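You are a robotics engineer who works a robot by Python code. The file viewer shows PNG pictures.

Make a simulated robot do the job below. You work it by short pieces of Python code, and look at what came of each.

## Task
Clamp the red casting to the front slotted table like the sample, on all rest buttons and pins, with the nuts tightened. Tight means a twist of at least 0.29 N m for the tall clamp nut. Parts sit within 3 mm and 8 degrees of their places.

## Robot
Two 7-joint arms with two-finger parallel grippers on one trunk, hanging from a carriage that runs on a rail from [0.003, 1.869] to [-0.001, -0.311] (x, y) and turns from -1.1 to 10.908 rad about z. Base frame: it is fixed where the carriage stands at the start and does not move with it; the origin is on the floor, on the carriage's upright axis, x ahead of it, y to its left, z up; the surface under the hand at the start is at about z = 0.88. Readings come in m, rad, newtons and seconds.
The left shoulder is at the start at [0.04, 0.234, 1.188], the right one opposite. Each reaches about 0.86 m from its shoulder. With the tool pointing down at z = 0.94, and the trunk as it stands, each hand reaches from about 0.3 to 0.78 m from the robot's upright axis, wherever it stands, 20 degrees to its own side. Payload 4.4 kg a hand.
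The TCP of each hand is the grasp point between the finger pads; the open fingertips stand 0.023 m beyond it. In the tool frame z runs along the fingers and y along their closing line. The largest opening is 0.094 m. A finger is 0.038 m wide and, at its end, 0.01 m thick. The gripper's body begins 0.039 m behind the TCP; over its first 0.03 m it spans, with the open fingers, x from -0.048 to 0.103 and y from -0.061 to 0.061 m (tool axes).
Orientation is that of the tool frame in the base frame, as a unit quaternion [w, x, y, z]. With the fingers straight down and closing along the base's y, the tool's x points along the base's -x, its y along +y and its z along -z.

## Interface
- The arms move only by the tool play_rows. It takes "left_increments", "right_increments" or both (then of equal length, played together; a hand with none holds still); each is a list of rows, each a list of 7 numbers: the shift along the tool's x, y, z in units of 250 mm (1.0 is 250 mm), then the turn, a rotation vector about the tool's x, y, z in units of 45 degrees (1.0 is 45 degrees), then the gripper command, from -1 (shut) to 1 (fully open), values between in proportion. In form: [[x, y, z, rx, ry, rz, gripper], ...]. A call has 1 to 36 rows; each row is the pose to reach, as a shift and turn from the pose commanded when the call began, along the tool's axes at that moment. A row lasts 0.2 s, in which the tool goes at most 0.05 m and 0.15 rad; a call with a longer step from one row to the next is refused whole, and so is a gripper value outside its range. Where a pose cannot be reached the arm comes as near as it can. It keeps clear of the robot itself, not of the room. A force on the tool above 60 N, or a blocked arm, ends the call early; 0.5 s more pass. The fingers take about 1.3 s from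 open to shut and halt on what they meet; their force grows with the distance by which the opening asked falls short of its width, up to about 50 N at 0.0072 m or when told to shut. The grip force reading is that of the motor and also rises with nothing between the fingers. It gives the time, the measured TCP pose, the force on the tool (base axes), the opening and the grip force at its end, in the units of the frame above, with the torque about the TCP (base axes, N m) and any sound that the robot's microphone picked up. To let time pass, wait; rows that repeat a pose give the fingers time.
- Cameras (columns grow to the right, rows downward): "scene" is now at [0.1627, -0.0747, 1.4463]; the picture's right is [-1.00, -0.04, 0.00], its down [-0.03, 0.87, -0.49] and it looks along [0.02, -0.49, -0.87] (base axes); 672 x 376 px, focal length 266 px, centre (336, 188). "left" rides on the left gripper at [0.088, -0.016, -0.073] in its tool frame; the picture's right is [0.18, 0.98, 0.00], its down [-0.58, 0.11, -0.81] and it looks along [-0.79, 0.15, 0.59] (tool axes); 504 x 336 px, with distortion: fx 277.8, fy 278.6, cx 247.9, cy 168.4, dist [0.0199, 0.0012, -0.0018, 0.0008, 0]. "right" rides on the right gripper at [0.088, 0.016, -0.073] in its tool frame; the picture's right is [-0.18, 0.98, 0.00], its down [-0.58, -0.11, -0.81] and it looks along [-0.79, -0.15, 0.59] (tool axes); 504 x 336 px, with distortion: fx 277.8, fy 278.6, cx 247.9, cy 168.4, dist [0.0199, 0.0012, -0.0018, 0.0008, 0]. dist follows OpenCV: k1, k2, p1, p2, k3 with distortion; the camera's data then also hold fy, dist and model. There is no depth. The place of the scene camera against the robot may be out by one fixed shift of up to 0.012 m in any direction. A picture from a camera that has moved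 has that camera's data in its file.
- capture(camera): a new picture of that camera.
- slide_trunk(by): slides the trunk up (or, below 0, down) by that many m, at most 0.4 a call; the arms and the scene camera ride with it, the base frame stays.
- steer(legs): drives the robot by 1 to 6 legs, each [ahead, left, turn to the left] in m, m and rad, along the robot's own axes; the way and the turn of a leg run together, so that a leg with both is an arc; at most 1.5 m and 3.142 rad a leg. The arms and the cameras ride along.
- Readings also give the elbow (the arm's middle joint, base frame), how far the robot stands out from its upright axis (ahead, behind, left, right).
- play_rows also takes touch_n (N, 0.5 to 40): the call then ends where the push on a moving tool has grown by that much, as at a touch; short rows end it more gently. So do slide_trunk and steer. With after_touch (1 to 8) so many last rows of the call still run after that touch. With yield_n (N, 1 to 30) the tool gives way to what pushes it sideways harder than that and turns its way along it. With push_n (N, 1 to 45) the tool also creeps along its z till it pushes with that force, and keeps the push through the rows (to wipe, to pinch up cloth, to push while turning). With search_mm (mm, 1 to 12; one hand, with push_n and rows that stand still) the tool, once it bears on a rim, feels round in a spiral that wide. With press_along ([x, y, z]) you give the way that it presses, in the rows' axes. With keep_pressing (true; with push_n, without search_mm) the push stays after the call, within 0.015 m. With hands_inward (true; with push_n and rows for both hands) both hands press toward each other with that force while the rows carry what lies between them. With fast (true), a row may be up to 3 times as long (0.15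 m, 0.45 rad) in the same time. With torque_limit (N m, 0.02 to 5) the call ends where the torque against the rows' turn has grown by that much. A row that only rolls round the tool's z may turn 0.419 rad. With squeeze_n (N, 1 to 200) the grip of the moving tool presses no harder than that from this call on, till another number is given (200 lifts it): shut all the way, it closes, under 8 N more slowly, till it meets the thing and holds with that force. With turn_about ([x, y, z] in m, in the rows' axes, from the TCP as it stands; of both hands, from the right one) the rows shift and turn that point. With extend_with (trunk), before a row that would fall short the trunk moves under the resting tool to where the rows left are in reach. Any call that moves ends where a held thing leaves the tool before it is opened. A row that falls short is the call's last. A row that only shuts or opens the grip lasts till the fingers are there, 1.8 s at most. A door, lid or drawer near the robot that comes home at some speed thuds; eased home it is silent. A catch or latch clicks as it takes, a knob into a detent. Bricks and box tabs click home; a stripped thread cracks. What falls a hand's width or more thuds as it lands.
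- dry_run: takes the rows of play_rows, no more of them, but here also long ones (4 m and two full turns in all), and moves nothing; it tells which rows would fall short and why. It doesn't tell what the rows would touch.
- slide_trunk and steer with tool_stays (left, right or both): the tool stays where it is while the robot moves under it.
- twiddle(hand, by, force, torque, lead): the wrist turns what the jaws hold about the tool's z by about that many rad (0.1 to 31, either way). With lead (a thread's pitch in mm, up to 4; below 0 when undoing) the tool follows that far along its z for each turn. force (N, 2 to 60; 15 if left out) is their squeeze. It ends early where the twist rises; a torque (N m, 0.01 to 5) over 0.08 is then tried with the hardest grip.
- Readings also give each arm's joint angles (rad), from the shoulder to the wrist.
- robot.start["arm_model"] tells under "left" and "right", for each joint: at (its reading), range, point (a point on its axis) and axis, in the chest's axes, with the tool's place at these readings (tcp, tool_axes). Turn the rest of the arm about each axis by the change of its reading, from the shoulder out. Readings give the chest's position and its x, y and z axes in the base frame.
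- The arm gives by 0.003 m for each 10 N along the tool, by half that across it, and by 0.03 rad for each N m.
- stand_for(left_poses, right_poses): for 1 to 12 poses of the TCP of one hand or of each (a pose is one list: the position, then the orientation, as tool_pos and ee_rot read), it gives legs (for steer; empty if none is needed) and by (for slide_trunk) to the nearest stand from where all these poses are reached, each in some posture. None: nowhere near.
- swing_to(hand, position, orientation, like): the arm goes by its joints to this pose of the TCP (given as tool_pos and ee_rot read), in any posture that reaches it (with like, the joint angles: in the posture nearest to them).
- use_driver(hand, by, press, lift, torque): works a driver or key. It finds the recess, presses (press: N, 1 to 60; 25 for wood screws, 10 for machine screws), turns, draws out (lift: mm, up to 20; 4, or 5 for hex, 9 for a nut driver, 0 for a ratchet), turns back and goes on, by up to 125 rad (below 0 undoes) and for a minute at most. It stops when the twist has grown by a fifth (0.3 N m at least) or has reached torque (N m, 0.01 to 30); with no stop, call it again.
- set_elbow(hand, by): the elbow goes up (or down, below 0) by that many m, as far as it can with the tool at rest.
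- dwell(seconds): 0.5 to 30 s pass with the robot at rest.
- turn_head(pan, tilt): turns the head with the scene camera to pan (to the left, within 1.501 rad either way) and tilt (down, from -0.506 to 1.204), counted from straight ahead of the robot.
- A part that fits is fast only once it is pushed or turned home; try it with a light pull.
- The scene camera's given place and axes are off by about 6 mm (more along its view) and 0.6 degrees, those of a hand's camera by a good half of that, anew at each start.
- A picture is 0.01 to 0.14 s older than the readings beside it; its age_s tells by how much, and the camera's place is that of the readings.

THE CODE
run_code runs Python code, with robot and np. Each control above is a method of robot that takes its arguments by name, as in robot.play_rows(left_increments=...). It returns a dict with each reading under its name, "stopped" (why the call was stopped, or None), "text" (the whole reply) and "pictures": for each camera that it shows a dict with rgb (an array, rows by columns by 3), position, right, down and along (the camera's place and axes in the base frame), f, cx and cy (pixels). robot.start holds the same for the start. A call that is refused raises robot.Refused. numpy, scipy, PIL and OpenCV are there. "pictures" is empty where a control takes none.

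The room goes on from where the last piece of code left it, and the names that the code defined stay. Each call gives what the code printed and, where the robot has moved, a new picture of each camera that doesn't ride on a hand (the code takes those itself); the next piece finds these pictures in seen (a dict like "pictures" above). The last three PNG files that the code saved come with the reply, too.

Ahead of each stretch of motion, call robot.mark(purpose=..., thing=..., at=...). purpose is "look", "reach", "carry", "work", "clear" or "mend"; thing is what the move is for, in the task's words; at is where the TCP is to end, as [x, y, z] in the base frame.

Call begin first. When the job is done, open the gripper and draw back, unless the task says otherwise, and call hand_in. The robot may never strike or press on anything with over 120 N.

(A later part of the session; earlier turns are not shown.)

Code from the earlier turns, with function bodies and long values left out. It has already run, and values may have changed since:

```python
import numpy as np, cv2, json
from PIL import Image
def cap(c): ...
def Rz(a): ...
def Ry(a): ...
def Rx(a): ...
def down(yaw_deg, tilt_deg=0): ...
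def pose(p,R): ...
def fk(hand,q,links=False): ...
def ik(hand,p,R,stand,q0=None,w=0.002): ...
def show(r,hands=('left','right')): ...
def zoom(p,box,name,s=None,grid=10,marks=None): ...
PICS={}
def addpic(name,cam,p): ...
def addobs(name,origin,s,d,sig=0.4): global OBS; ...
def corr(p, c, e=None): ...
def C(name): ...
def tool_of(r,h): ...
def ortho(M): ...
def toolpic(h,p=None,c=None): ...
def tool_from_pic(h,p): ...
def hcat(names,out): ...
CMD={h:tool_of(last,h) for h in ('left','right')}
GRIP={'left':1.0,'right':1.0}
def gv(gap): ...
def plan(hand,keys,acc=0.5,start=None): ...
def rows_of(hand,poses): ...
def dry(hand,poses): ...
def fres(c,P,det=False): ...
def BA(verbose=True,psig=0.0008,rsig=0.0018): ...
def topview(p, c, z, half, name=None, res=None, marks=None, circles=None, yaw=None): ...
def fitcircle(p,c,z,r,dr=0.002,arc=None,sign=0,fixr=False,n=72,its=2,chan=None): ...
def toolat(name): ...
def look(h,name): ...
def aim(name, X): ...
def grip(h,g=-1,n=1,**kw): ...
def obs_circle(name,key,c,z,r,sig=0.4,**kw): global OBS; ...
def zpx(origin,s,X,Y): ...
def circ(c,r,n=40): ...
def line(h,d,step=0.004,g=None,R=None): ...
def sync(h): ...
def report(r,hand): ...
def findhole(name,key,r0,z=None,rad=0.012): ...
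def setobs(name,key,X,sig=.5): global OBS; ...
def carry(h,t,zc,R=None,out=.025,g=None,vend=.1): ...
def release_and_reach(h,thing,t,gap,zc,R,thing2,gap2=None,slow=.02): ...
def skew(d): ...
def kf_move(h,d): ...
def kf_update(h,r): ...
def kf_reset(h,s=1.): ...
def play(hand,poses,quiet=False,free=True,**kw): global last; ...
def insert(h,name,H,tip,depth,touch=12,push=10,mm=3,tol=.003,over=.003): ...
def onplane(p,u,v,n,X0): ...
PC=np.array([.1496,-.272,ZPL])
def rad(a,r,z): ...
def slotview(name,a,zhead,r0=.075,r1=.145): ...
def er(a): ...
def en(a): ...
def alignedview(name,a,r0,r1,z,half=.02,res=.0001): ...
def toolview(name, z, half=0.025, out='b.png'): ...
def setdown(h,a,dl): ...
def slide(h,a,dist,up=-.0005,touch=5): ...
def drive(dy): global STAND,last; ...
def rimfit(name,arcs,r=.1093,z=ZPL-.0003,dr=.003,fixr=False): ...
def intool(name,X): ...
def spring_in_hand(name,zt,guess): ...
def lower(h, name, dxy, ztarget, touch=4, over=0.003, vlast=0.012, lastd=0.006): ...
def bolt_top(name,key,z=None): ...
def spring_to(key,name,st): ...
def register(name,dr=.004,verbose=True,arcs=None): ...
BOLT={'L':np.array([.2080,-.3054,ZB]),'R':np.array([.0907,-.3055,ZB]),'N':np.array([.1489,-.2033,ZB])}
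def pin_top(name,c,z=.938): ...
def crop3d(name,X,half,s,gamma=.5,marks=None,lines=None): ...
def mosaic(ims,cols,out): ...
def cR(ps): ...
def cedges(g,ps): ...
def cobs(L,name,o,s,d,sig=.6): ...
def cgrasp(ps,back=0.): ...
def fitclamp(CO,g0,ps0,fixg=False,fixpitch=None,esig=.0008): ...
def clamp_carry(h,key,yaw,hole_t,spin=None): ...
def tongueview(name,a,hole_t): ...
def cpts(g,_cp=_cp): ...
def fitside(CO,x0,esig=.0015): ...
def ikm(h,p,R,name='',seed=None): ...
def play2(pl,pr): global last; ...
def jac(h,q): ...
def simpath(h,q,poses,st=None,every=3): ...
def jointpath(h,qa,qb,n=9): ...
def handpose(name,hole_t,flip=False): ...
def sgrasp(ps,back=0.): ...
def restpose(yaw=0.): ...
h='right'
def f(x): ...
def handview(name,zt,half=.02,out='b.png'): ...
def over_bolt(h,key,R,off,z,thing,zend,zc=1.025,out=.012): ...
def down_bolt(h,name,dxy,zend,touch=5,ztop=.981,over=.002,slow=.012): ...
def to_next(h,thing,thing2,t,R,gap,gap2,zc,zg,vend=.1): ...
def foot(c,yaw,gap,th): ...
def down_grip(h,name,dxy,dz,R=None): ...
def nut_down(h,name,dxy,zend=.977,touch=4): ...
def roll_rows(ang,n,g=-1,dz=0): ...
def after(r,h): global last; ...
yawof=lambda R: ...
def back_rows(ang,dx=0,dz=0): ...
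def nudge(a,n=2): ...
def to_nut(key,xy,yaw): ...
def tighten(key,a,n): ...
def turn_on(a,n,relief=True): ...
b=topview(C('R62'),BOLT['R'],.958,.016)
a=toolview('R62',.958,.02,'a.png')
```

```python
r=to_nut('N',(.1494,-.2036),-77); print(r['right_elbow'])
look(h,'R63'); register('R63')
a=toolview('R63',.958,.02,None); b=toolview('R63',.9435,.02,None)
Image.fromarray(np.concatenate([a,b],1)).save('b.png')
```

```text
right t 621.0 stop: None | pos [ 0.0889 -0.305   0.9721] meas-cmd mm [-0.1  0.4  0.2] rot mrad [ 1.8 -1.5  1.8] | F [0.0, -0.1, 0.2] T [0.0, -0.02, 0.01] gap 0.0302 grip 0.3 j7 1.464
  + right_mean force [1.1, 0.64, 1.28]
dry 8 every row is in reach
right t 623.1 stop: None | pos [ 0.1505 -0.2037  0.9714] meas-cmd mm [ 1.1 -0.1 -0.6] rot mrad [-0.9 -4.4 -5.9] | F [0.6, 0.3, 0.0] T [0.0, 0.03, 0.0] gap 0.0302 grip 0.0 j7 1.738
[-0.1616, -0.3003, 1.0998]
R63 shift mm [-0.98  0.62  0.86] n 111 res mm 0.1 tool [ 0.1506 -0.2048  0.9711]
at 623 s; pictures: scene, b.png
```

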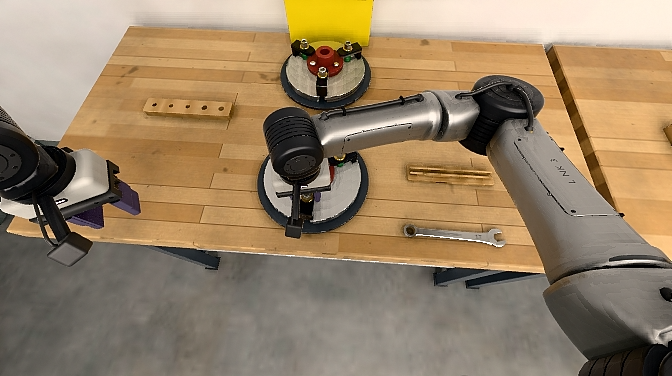

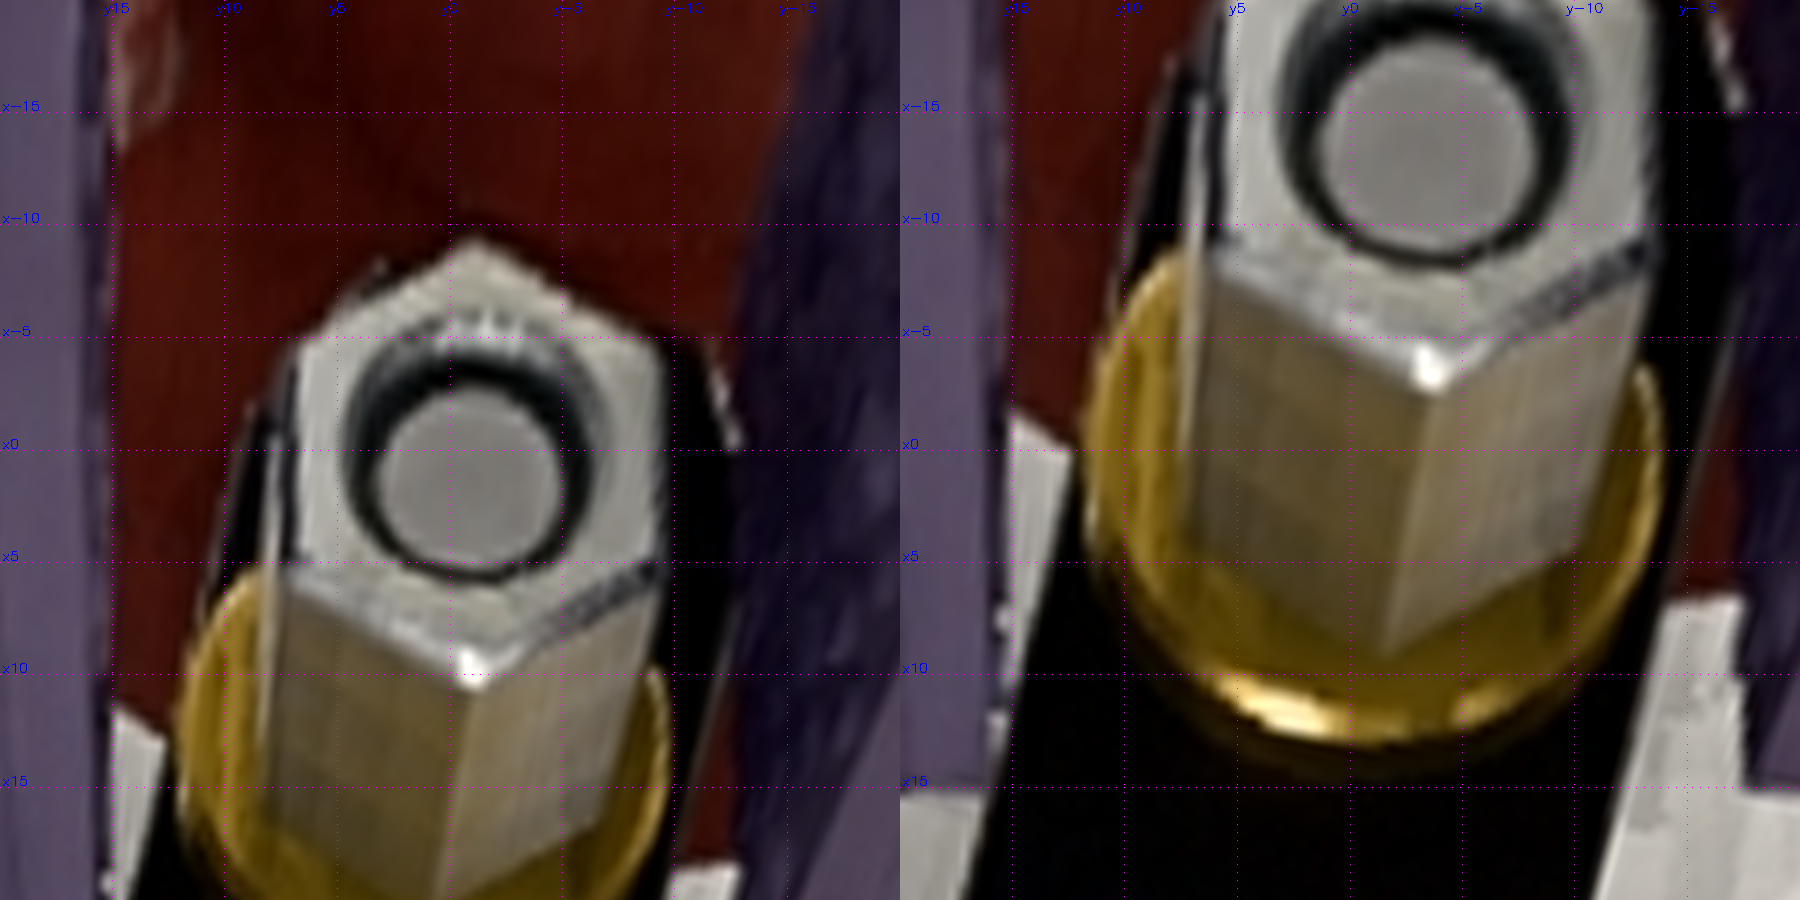

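```python
r=robot.play_rows(right_increments=[[.0009/.25,-.0008/.25,0,0,0,0,gv(.024)]]); after(r,h)
r=tighten('N',.2,4)
look(h,'R64'); register('R64')
a=topview(C('R63'),BOLT['N'],.958,.016); b=topview(C('R64'),BOLT['N'],.958,.016)
Image.fromarray(np.concatenate([a,b],1)).save('b.png')
```

```text
right t 623.9 stop: None | pos [ 0.1494 -0.2042  0.9721] meas-cmd mm [0.4 0.1 0.2] rot mrad [-1.1 -3.6 -0.9] | F [-0.4, 0.0, 0.8] T [-0.06, 0.01, 0.0] gap 0.0241 grip 0.0 j7 1.742
right t 624.7 stop: None | pos [ 0.1497 -0.2042  0.9721] meas-cmd mm [0.4 0.1 0.2] rot mrad [-1.  -3.1 -0.8] | F [0.7, 0.2, 0.7] T [0.0, -0.01, -0.03] gap 0.0159 grip 49.8 j7 1.742
  + right_mean force [0.88, -0.14, -0.12]
right t 626.6 stop: None | pos [ 0.1495 -0.2041  0.9721] meas-cmd mm [-0.2  0.3 -0.6] rot mrad [1.7 0.3 0.9] | F [-1.5, 0.5, 2.7] T [0.02, 0.03, 0.46] gap 0.0159 grip 49.8 j7 1.922
   asked 0.2 turned 0.183 twist 0.46
R64 shift mm [-0.46  0.96 -1.44] n 104 res mm 0.1 tool [ 0.1494 -0.2038  0.9719]
at 627 s; pictures: scene, b.png
```

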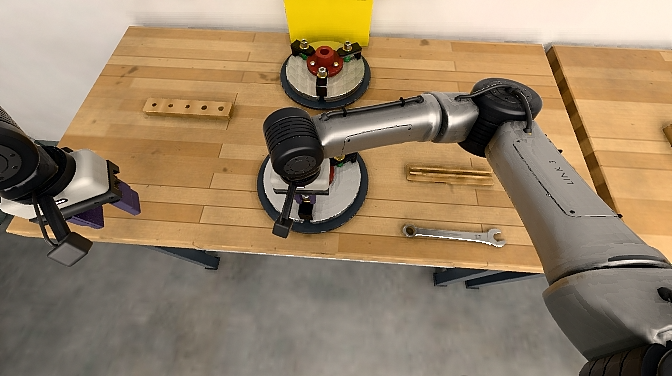

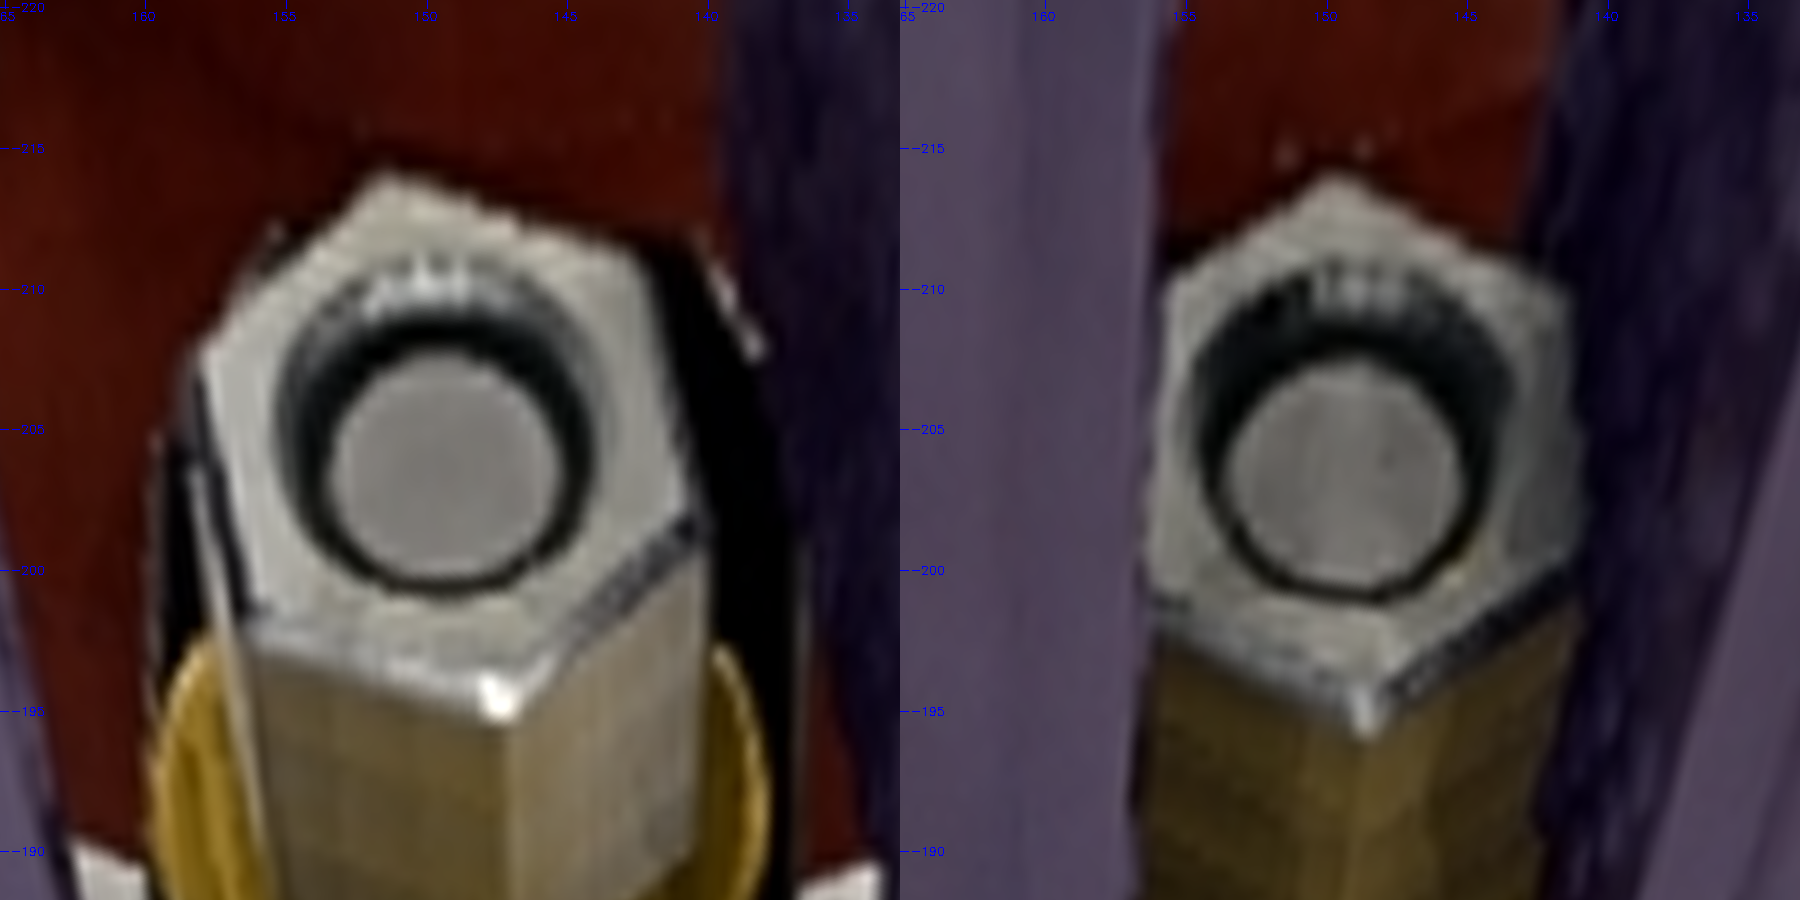

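```python
r=turn_on(.35,6)
look(h,'R65'); register('R65')
a=topview(C('R64'),BOLT['N'],.958,.016); b=topview(C('R65'),BOLT['N'],.958,.016)
Image.fromarray(np.concatenate([a,b],1)).save('b.png')
Image.fromarray(cv2.resize(PICS['R65'][1]['rgb'],None,fx=3,fy=3,interpolation=cv2.INTER_CUBIC)).save('a.png')
```

```text
right t 628.1 stop: None | pos [ 0.1494 -0.2041  0.9721] meas-cmd mm [-0.4  0.2 -0. ] rot mrad [-1.2 -1.  -1.6] | F [-2.8, 0.9, 3.3] T [0.01, 0.0, 0.56] gap 0.0165 grip 49.7 j7 2.265
   asked 0.35 turned 0.345 twist 0.56 [-0.158, -0.298, 1.0911]
R65 shift mm [-0.82  0.59 -0.33] n 96 res mm 0.09 tool [ 0.1493 -0.2039  0.9718]
at 628 s; pictures: scene, b.png, a.png
```

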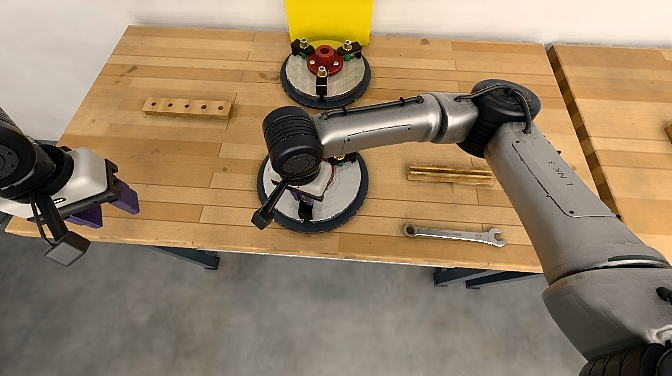

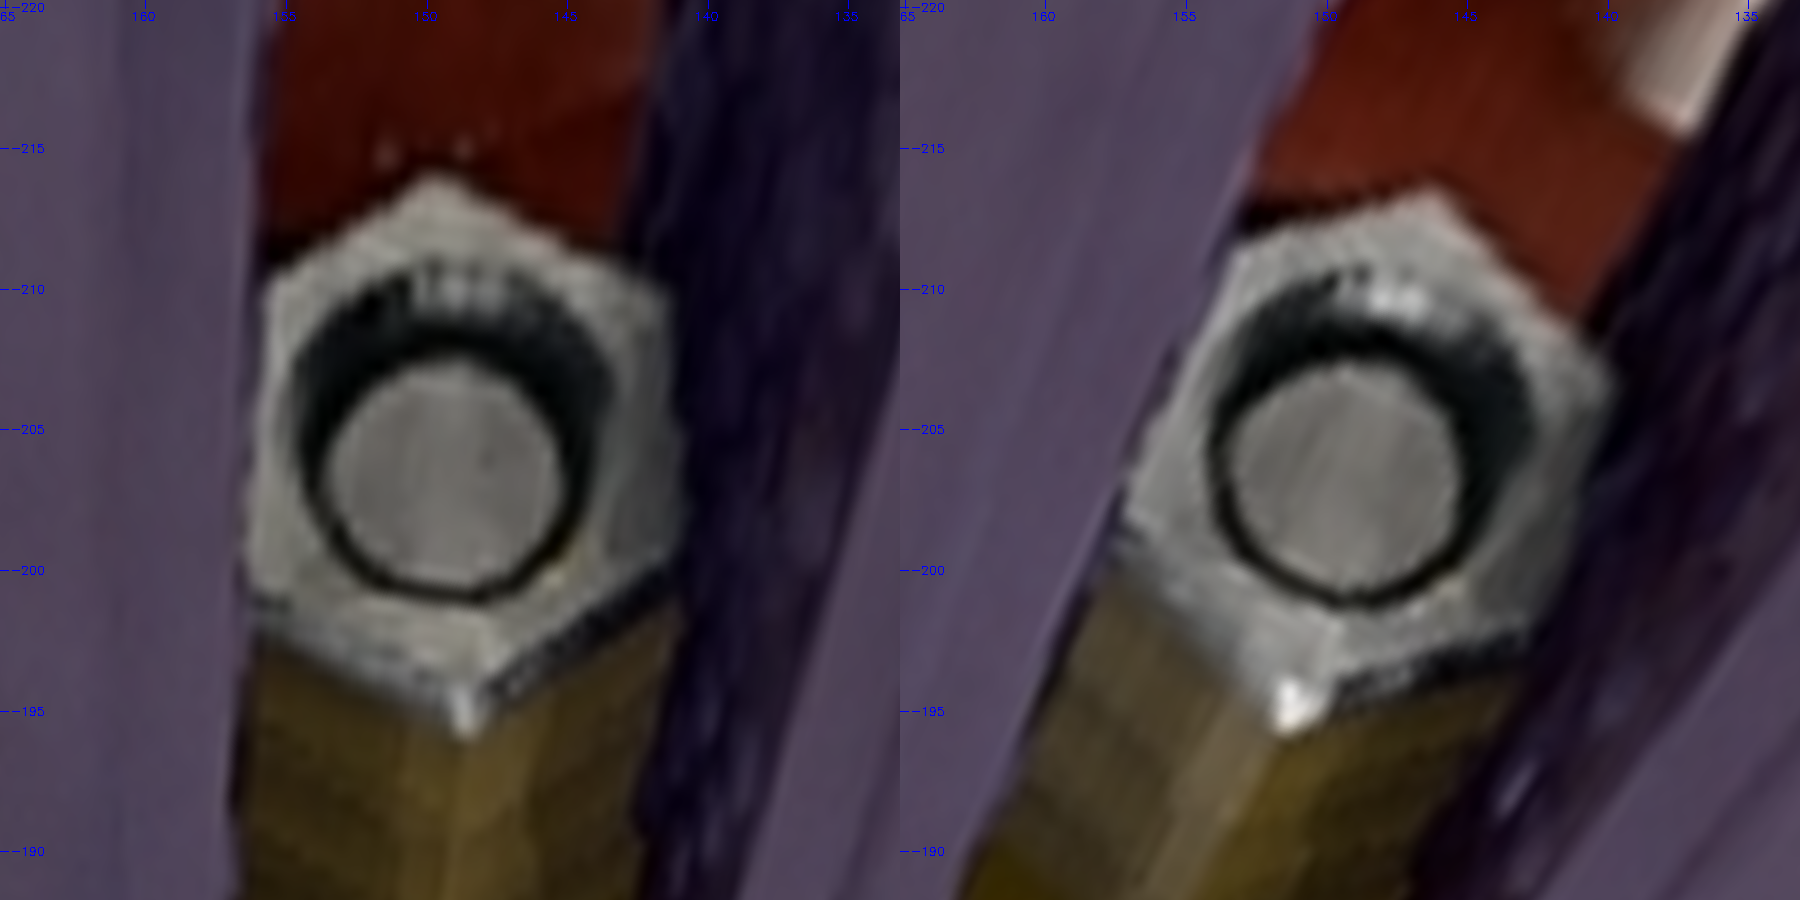

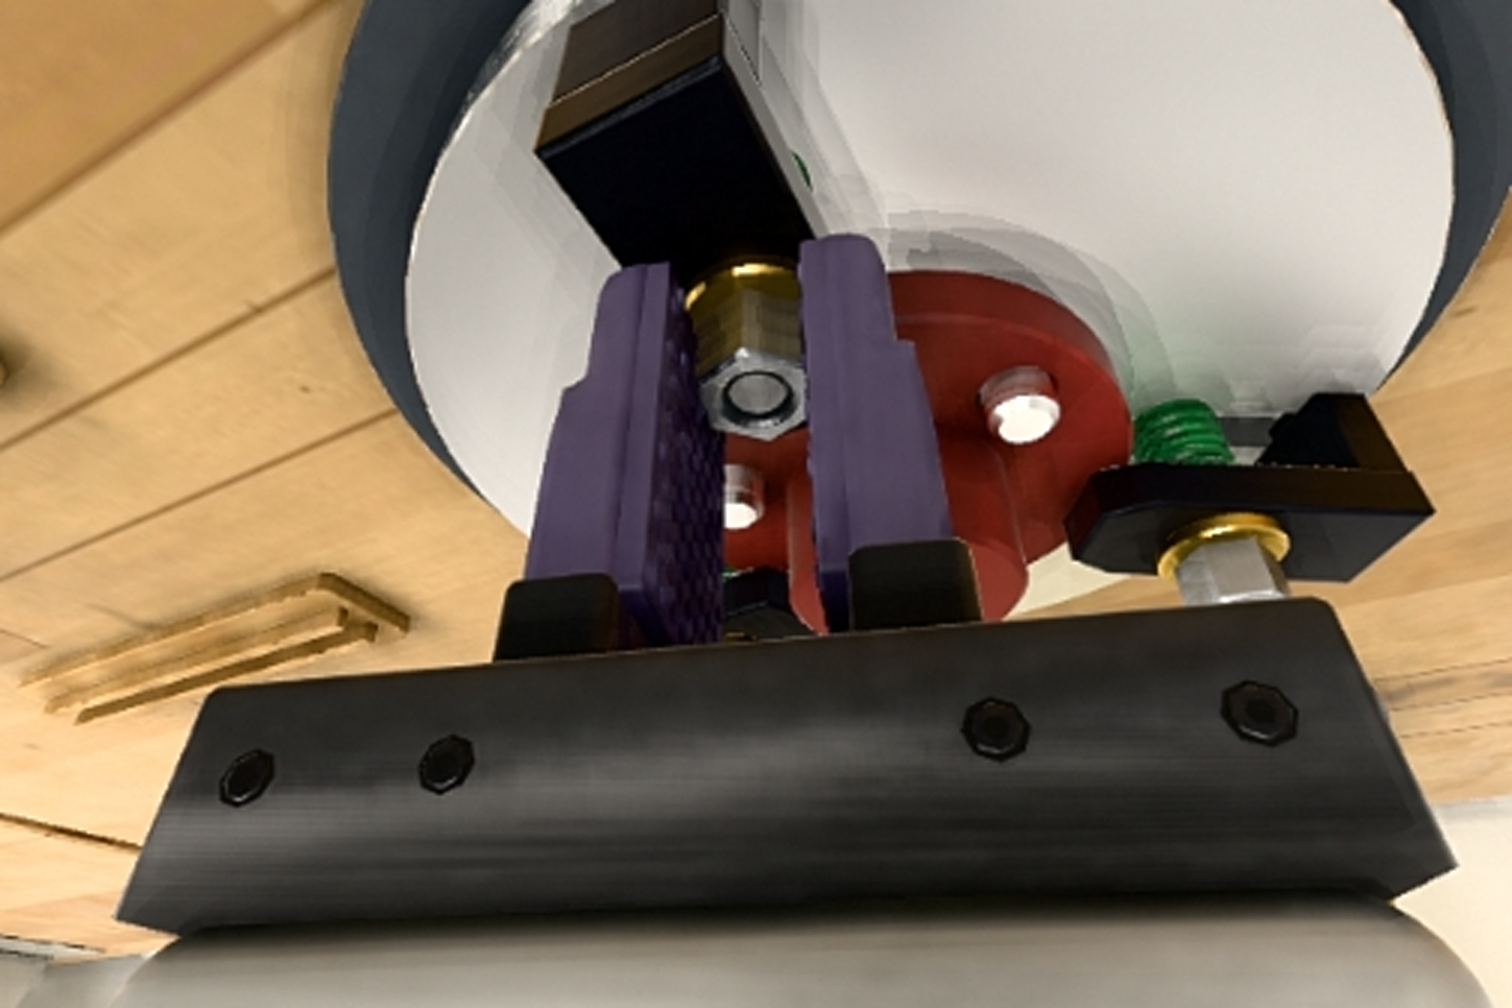

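```python
p0=CMD[h][0]; t=np.array([-.04,-.19,1.07])
robot.mark(purpose='clear',thing='nut',at=[float(x) for x in t])
r=robot.play_rows(right_increments=[[0,0,0,0,0,0,gv(.034)]]); after(r,h); GRIP[h]=gv(.034); p0=CMD[h][0]
ps=plan(h,[dict(p=[p0[0],p0[1],1.035],v=.12,r=.03),dict(p=t,R=down(-50),g=gv(.06))])
d=dry(h,ps); assert 'every row' in d['text']
r=play(h,ps); print(r['right_elbow'])
look(h,'R66'); register('R66'); addpic('S13','scene',cap('scene'))
Image.fromarray(cv2.resize(PICS['R66'][1]['rgb'],None,fx=3,fy=3,interpolation=cv2.INTER_CUBIC)).save('a.png')
SC=np.array([.1496,-.612,.908])
a=topview(C('S13'),PC,.9405,.14); b=topview(C('S13'),SC,.9405,.14)
Image.fromarray(np.concatenate([a,b],1)).save('b.png')
```

```text
right t 629.3 stop: None | pos [ 0.1493 -0.2042  0.972 ] meas-cmd mm [-0.4  0.1 -0.1] rot mrad [-1.2 -0.4 -0.9] | F [-0.2, 0.5, 1.1] T [0.01, 0.0, -0.01] gap 0.0338 grip 0.0 j7 2.264
  + right_mean force [0.39, 0.16, 0.1]
dry 12 every row is in reach
right t 632.1 stop: None | pos [-0.0391 -0.1844  1.0687] meas-cmd mm [ 0.9  5.6 -1.3] rot mrad [ -1.6  -8.1 -20.6] | F [0.5, -0.3, -0.1] T [-0.03, -0.03, 0.01] gap 0.0598 grip 0.1 j7 1.281
[-0.3459, -0.277, 1.1633]
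R66 shift mm [-0.21 -1.12 -0.22] n 147 res mm 0.13 tool [-0.039  -0.1851  1.0677]
at 632 s; pictures: scene, a.png, b.png
```

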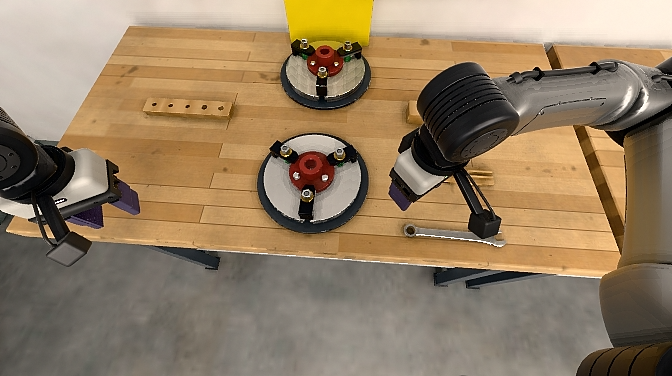

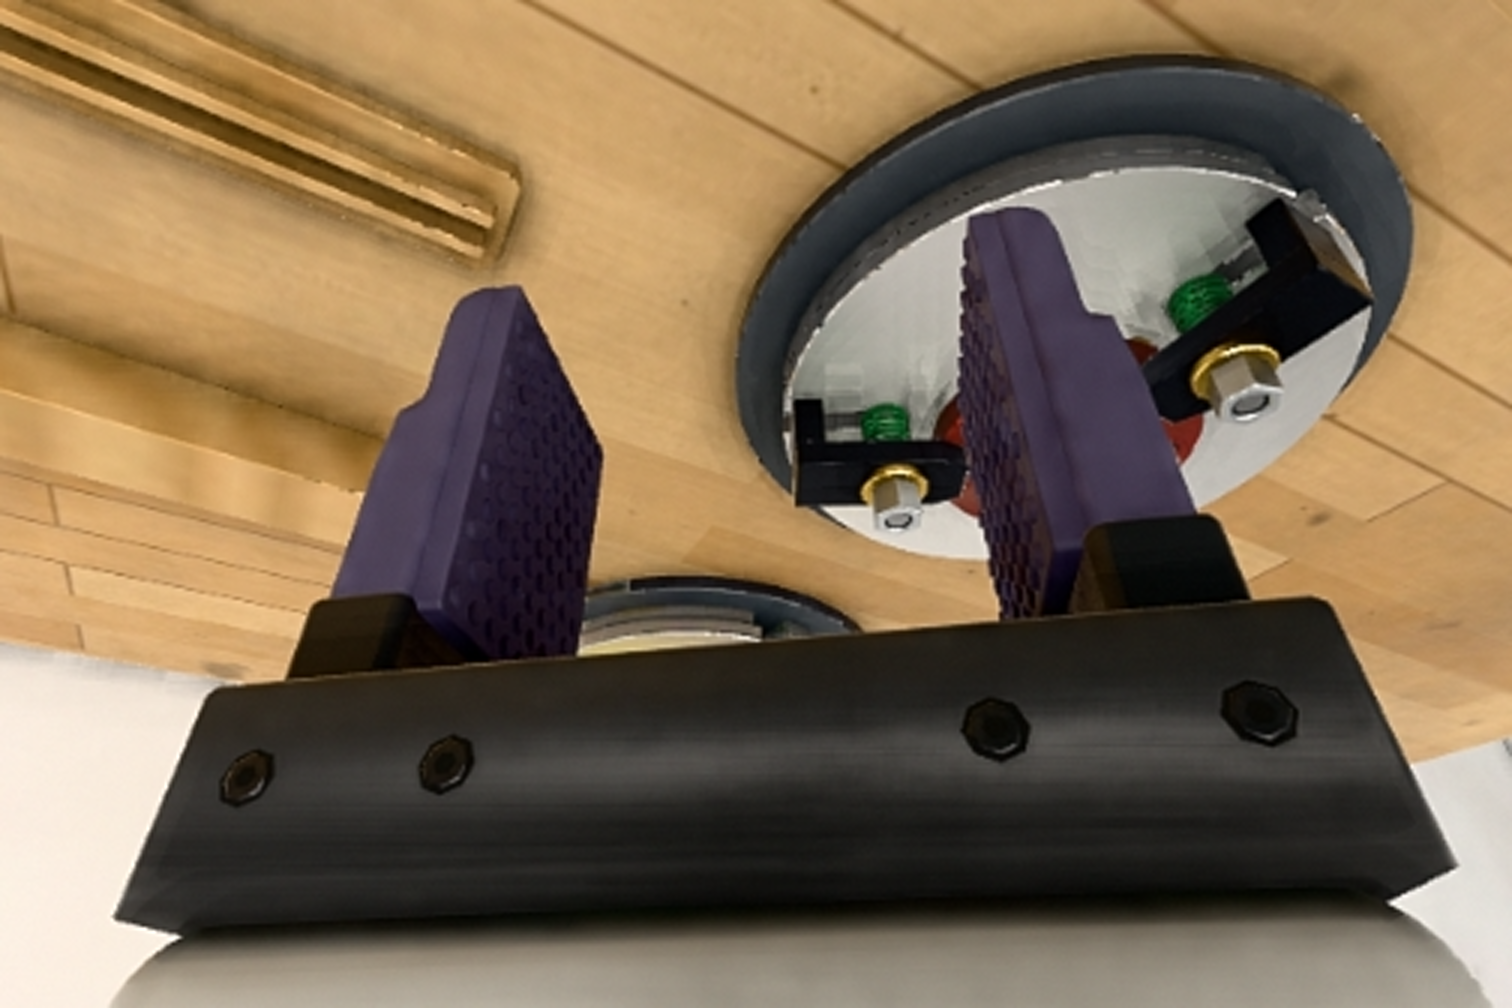

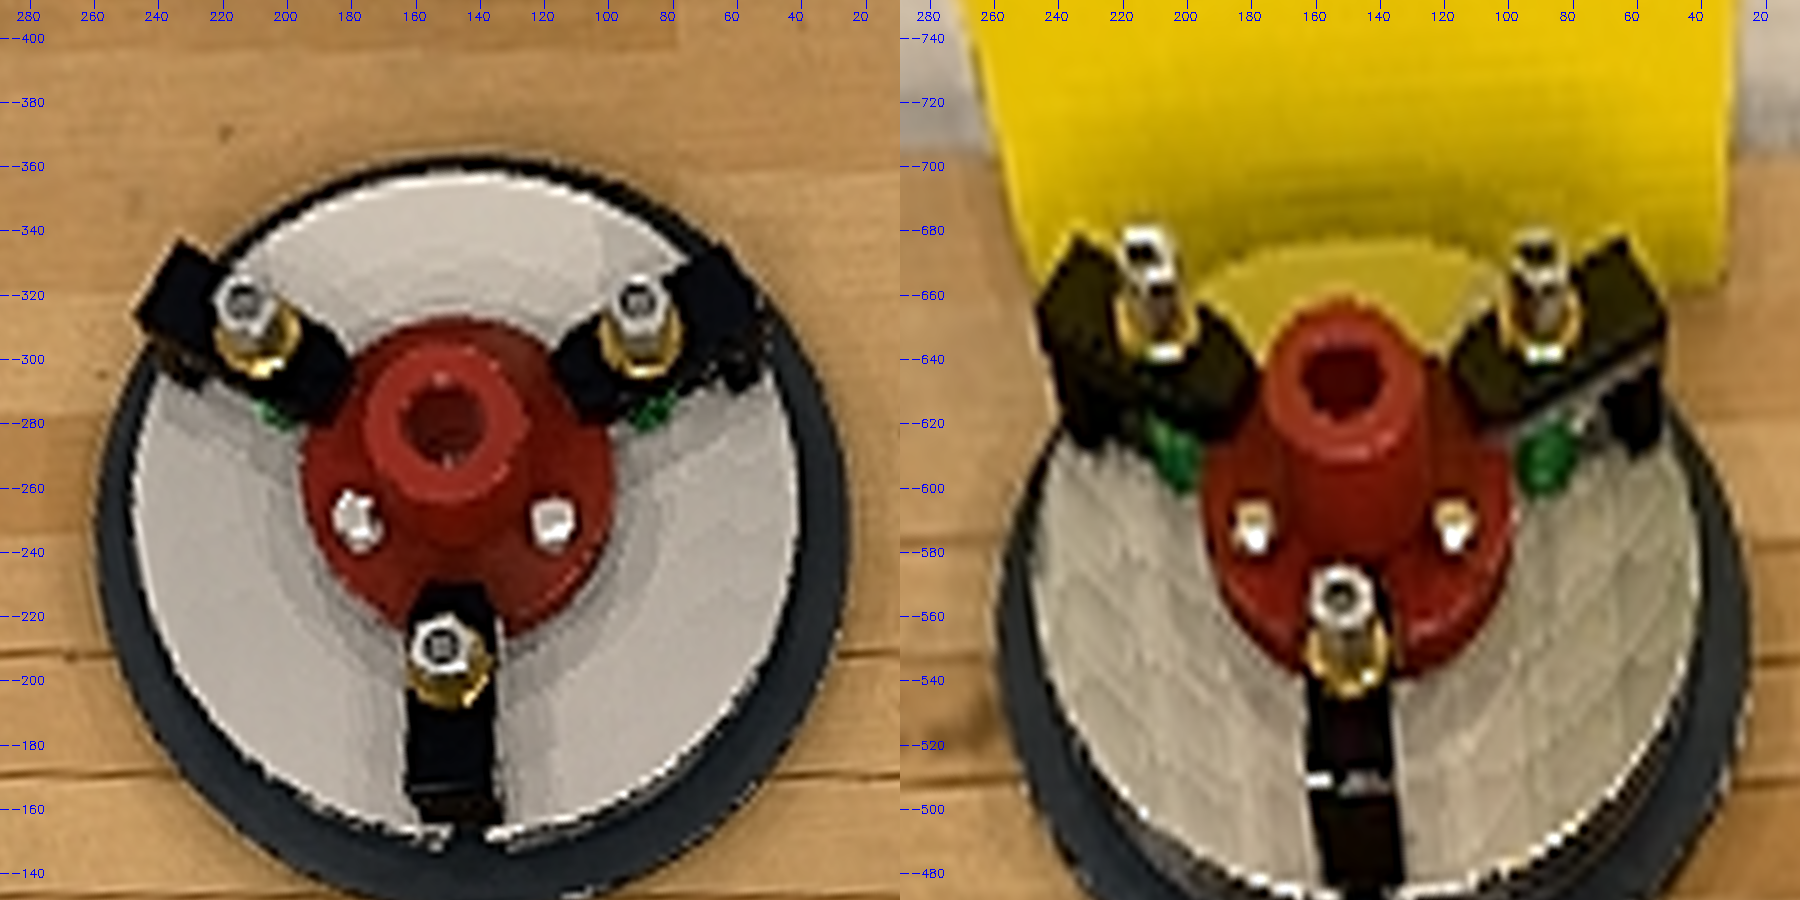

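```python
for n,k in (('R65','N'),('R63','N'),('R62','R'),('R61','R'),('R59','L'),('R58','L')):
    X,rr,e,m=fitcircle(C(n),BOLT[k],.958,.0041,dr=.0015,its=4,sign=-1)
    a={'N':90,'R':210,'L':-30}[k]; print(k,n,'r %.1f side %.1f mm'%((X-PC)@er(a)*1e3,(X-PC)@en(a)*1e3))
for n in('R59','R60','R61'):
    X,rr,e,m=fitcircle(C(n),PC,.958,.0228,dr=.002,its=4); print('hub',n,np.round((X-PC)[:2]*1e3,1),round(rr*1e3,1))
print([k for k in PICS if k.startswith('S')])
c=(.15,-.43)
a=topview(C('S1') if 'S1' in PICS else C('S0'),c,.885,.62); b=topview(C('S13'),c,.885,.62)
Image.fromarray(np.concatenate([a[180:720],b[180:720]],0)).resize((1350,1620),Image.BICUBIC).save('b.png')
look('left','L49'); Image.fromarray(cv2.resize(PICS['L49'][1]['rgb'],None,fx=2,fy=2,interpolation=cv2.INTER_CUBIC)).save('a.png')
```

```text
N R65 r 68.6 side 0.3 mm
N R63 r 68.4 side 0.2 mm
R R62 r 68.8 side -0.2 mm
R R61 r 68.7 side 0.0 mm
L R59 r 67.9 side -0.3 mm
L R58 r 68.4 side -0.7 mm
hub R59 [-0.8  1.3] 22.6
hub R60 [0.  0.8] 22.4
hub R61 [-1.2  0.8] 22.4
['S0', 'S1', 'S4', 'S5', 'S6', 'S7', 'S8', 'S10', 'S11', 'S12', 'S13']
at 632 s; pictures: b.png, a.png
```

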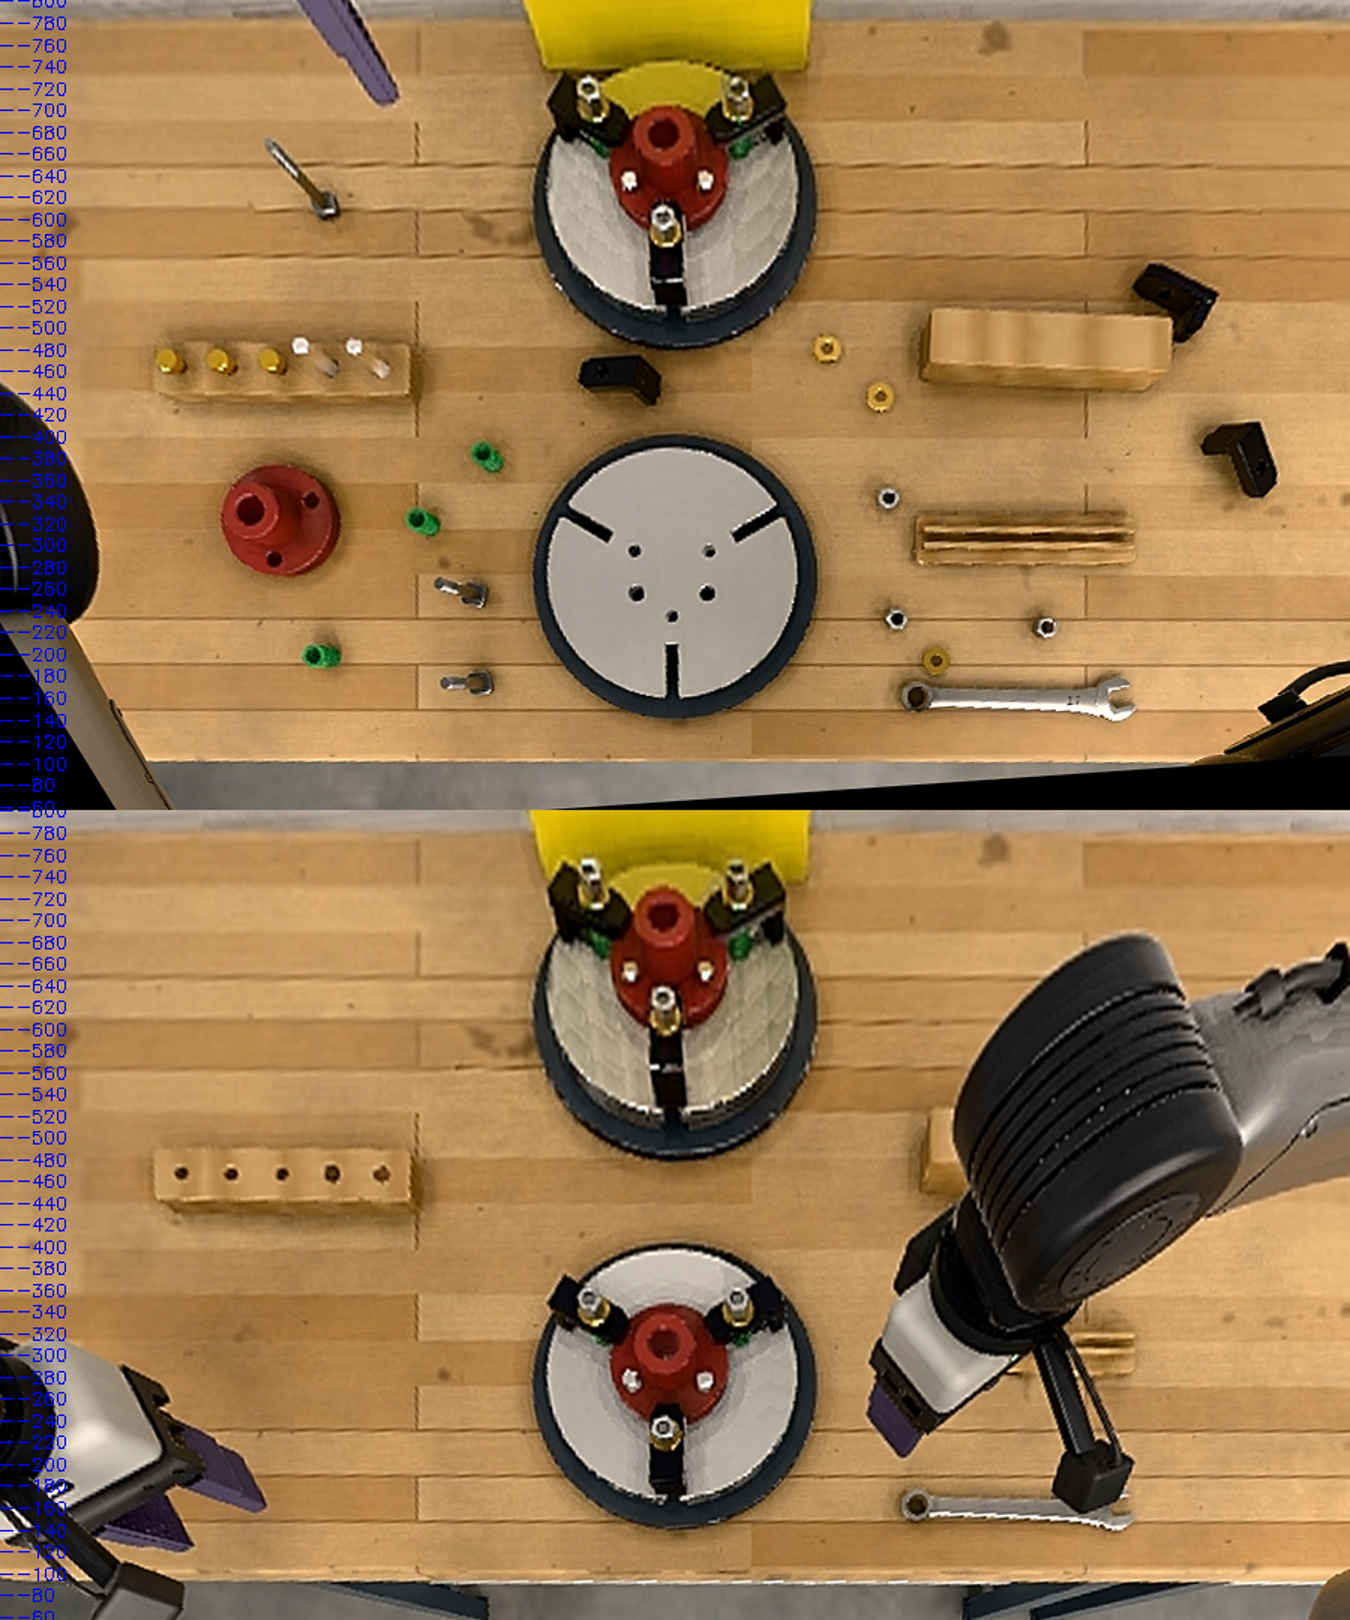

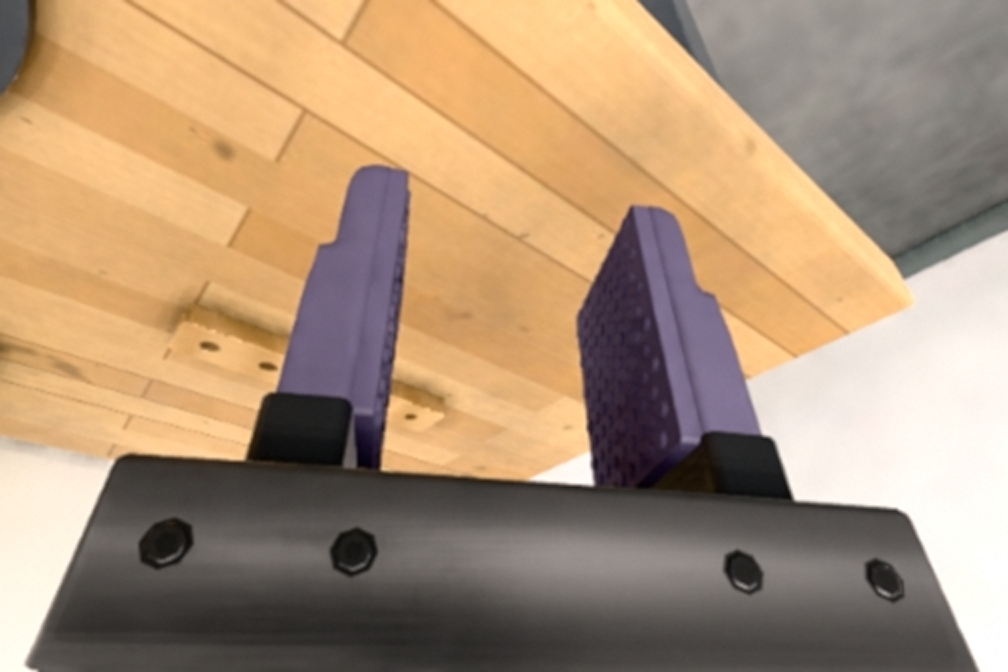

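Request:
hand_in()

```text
Handed in.
```

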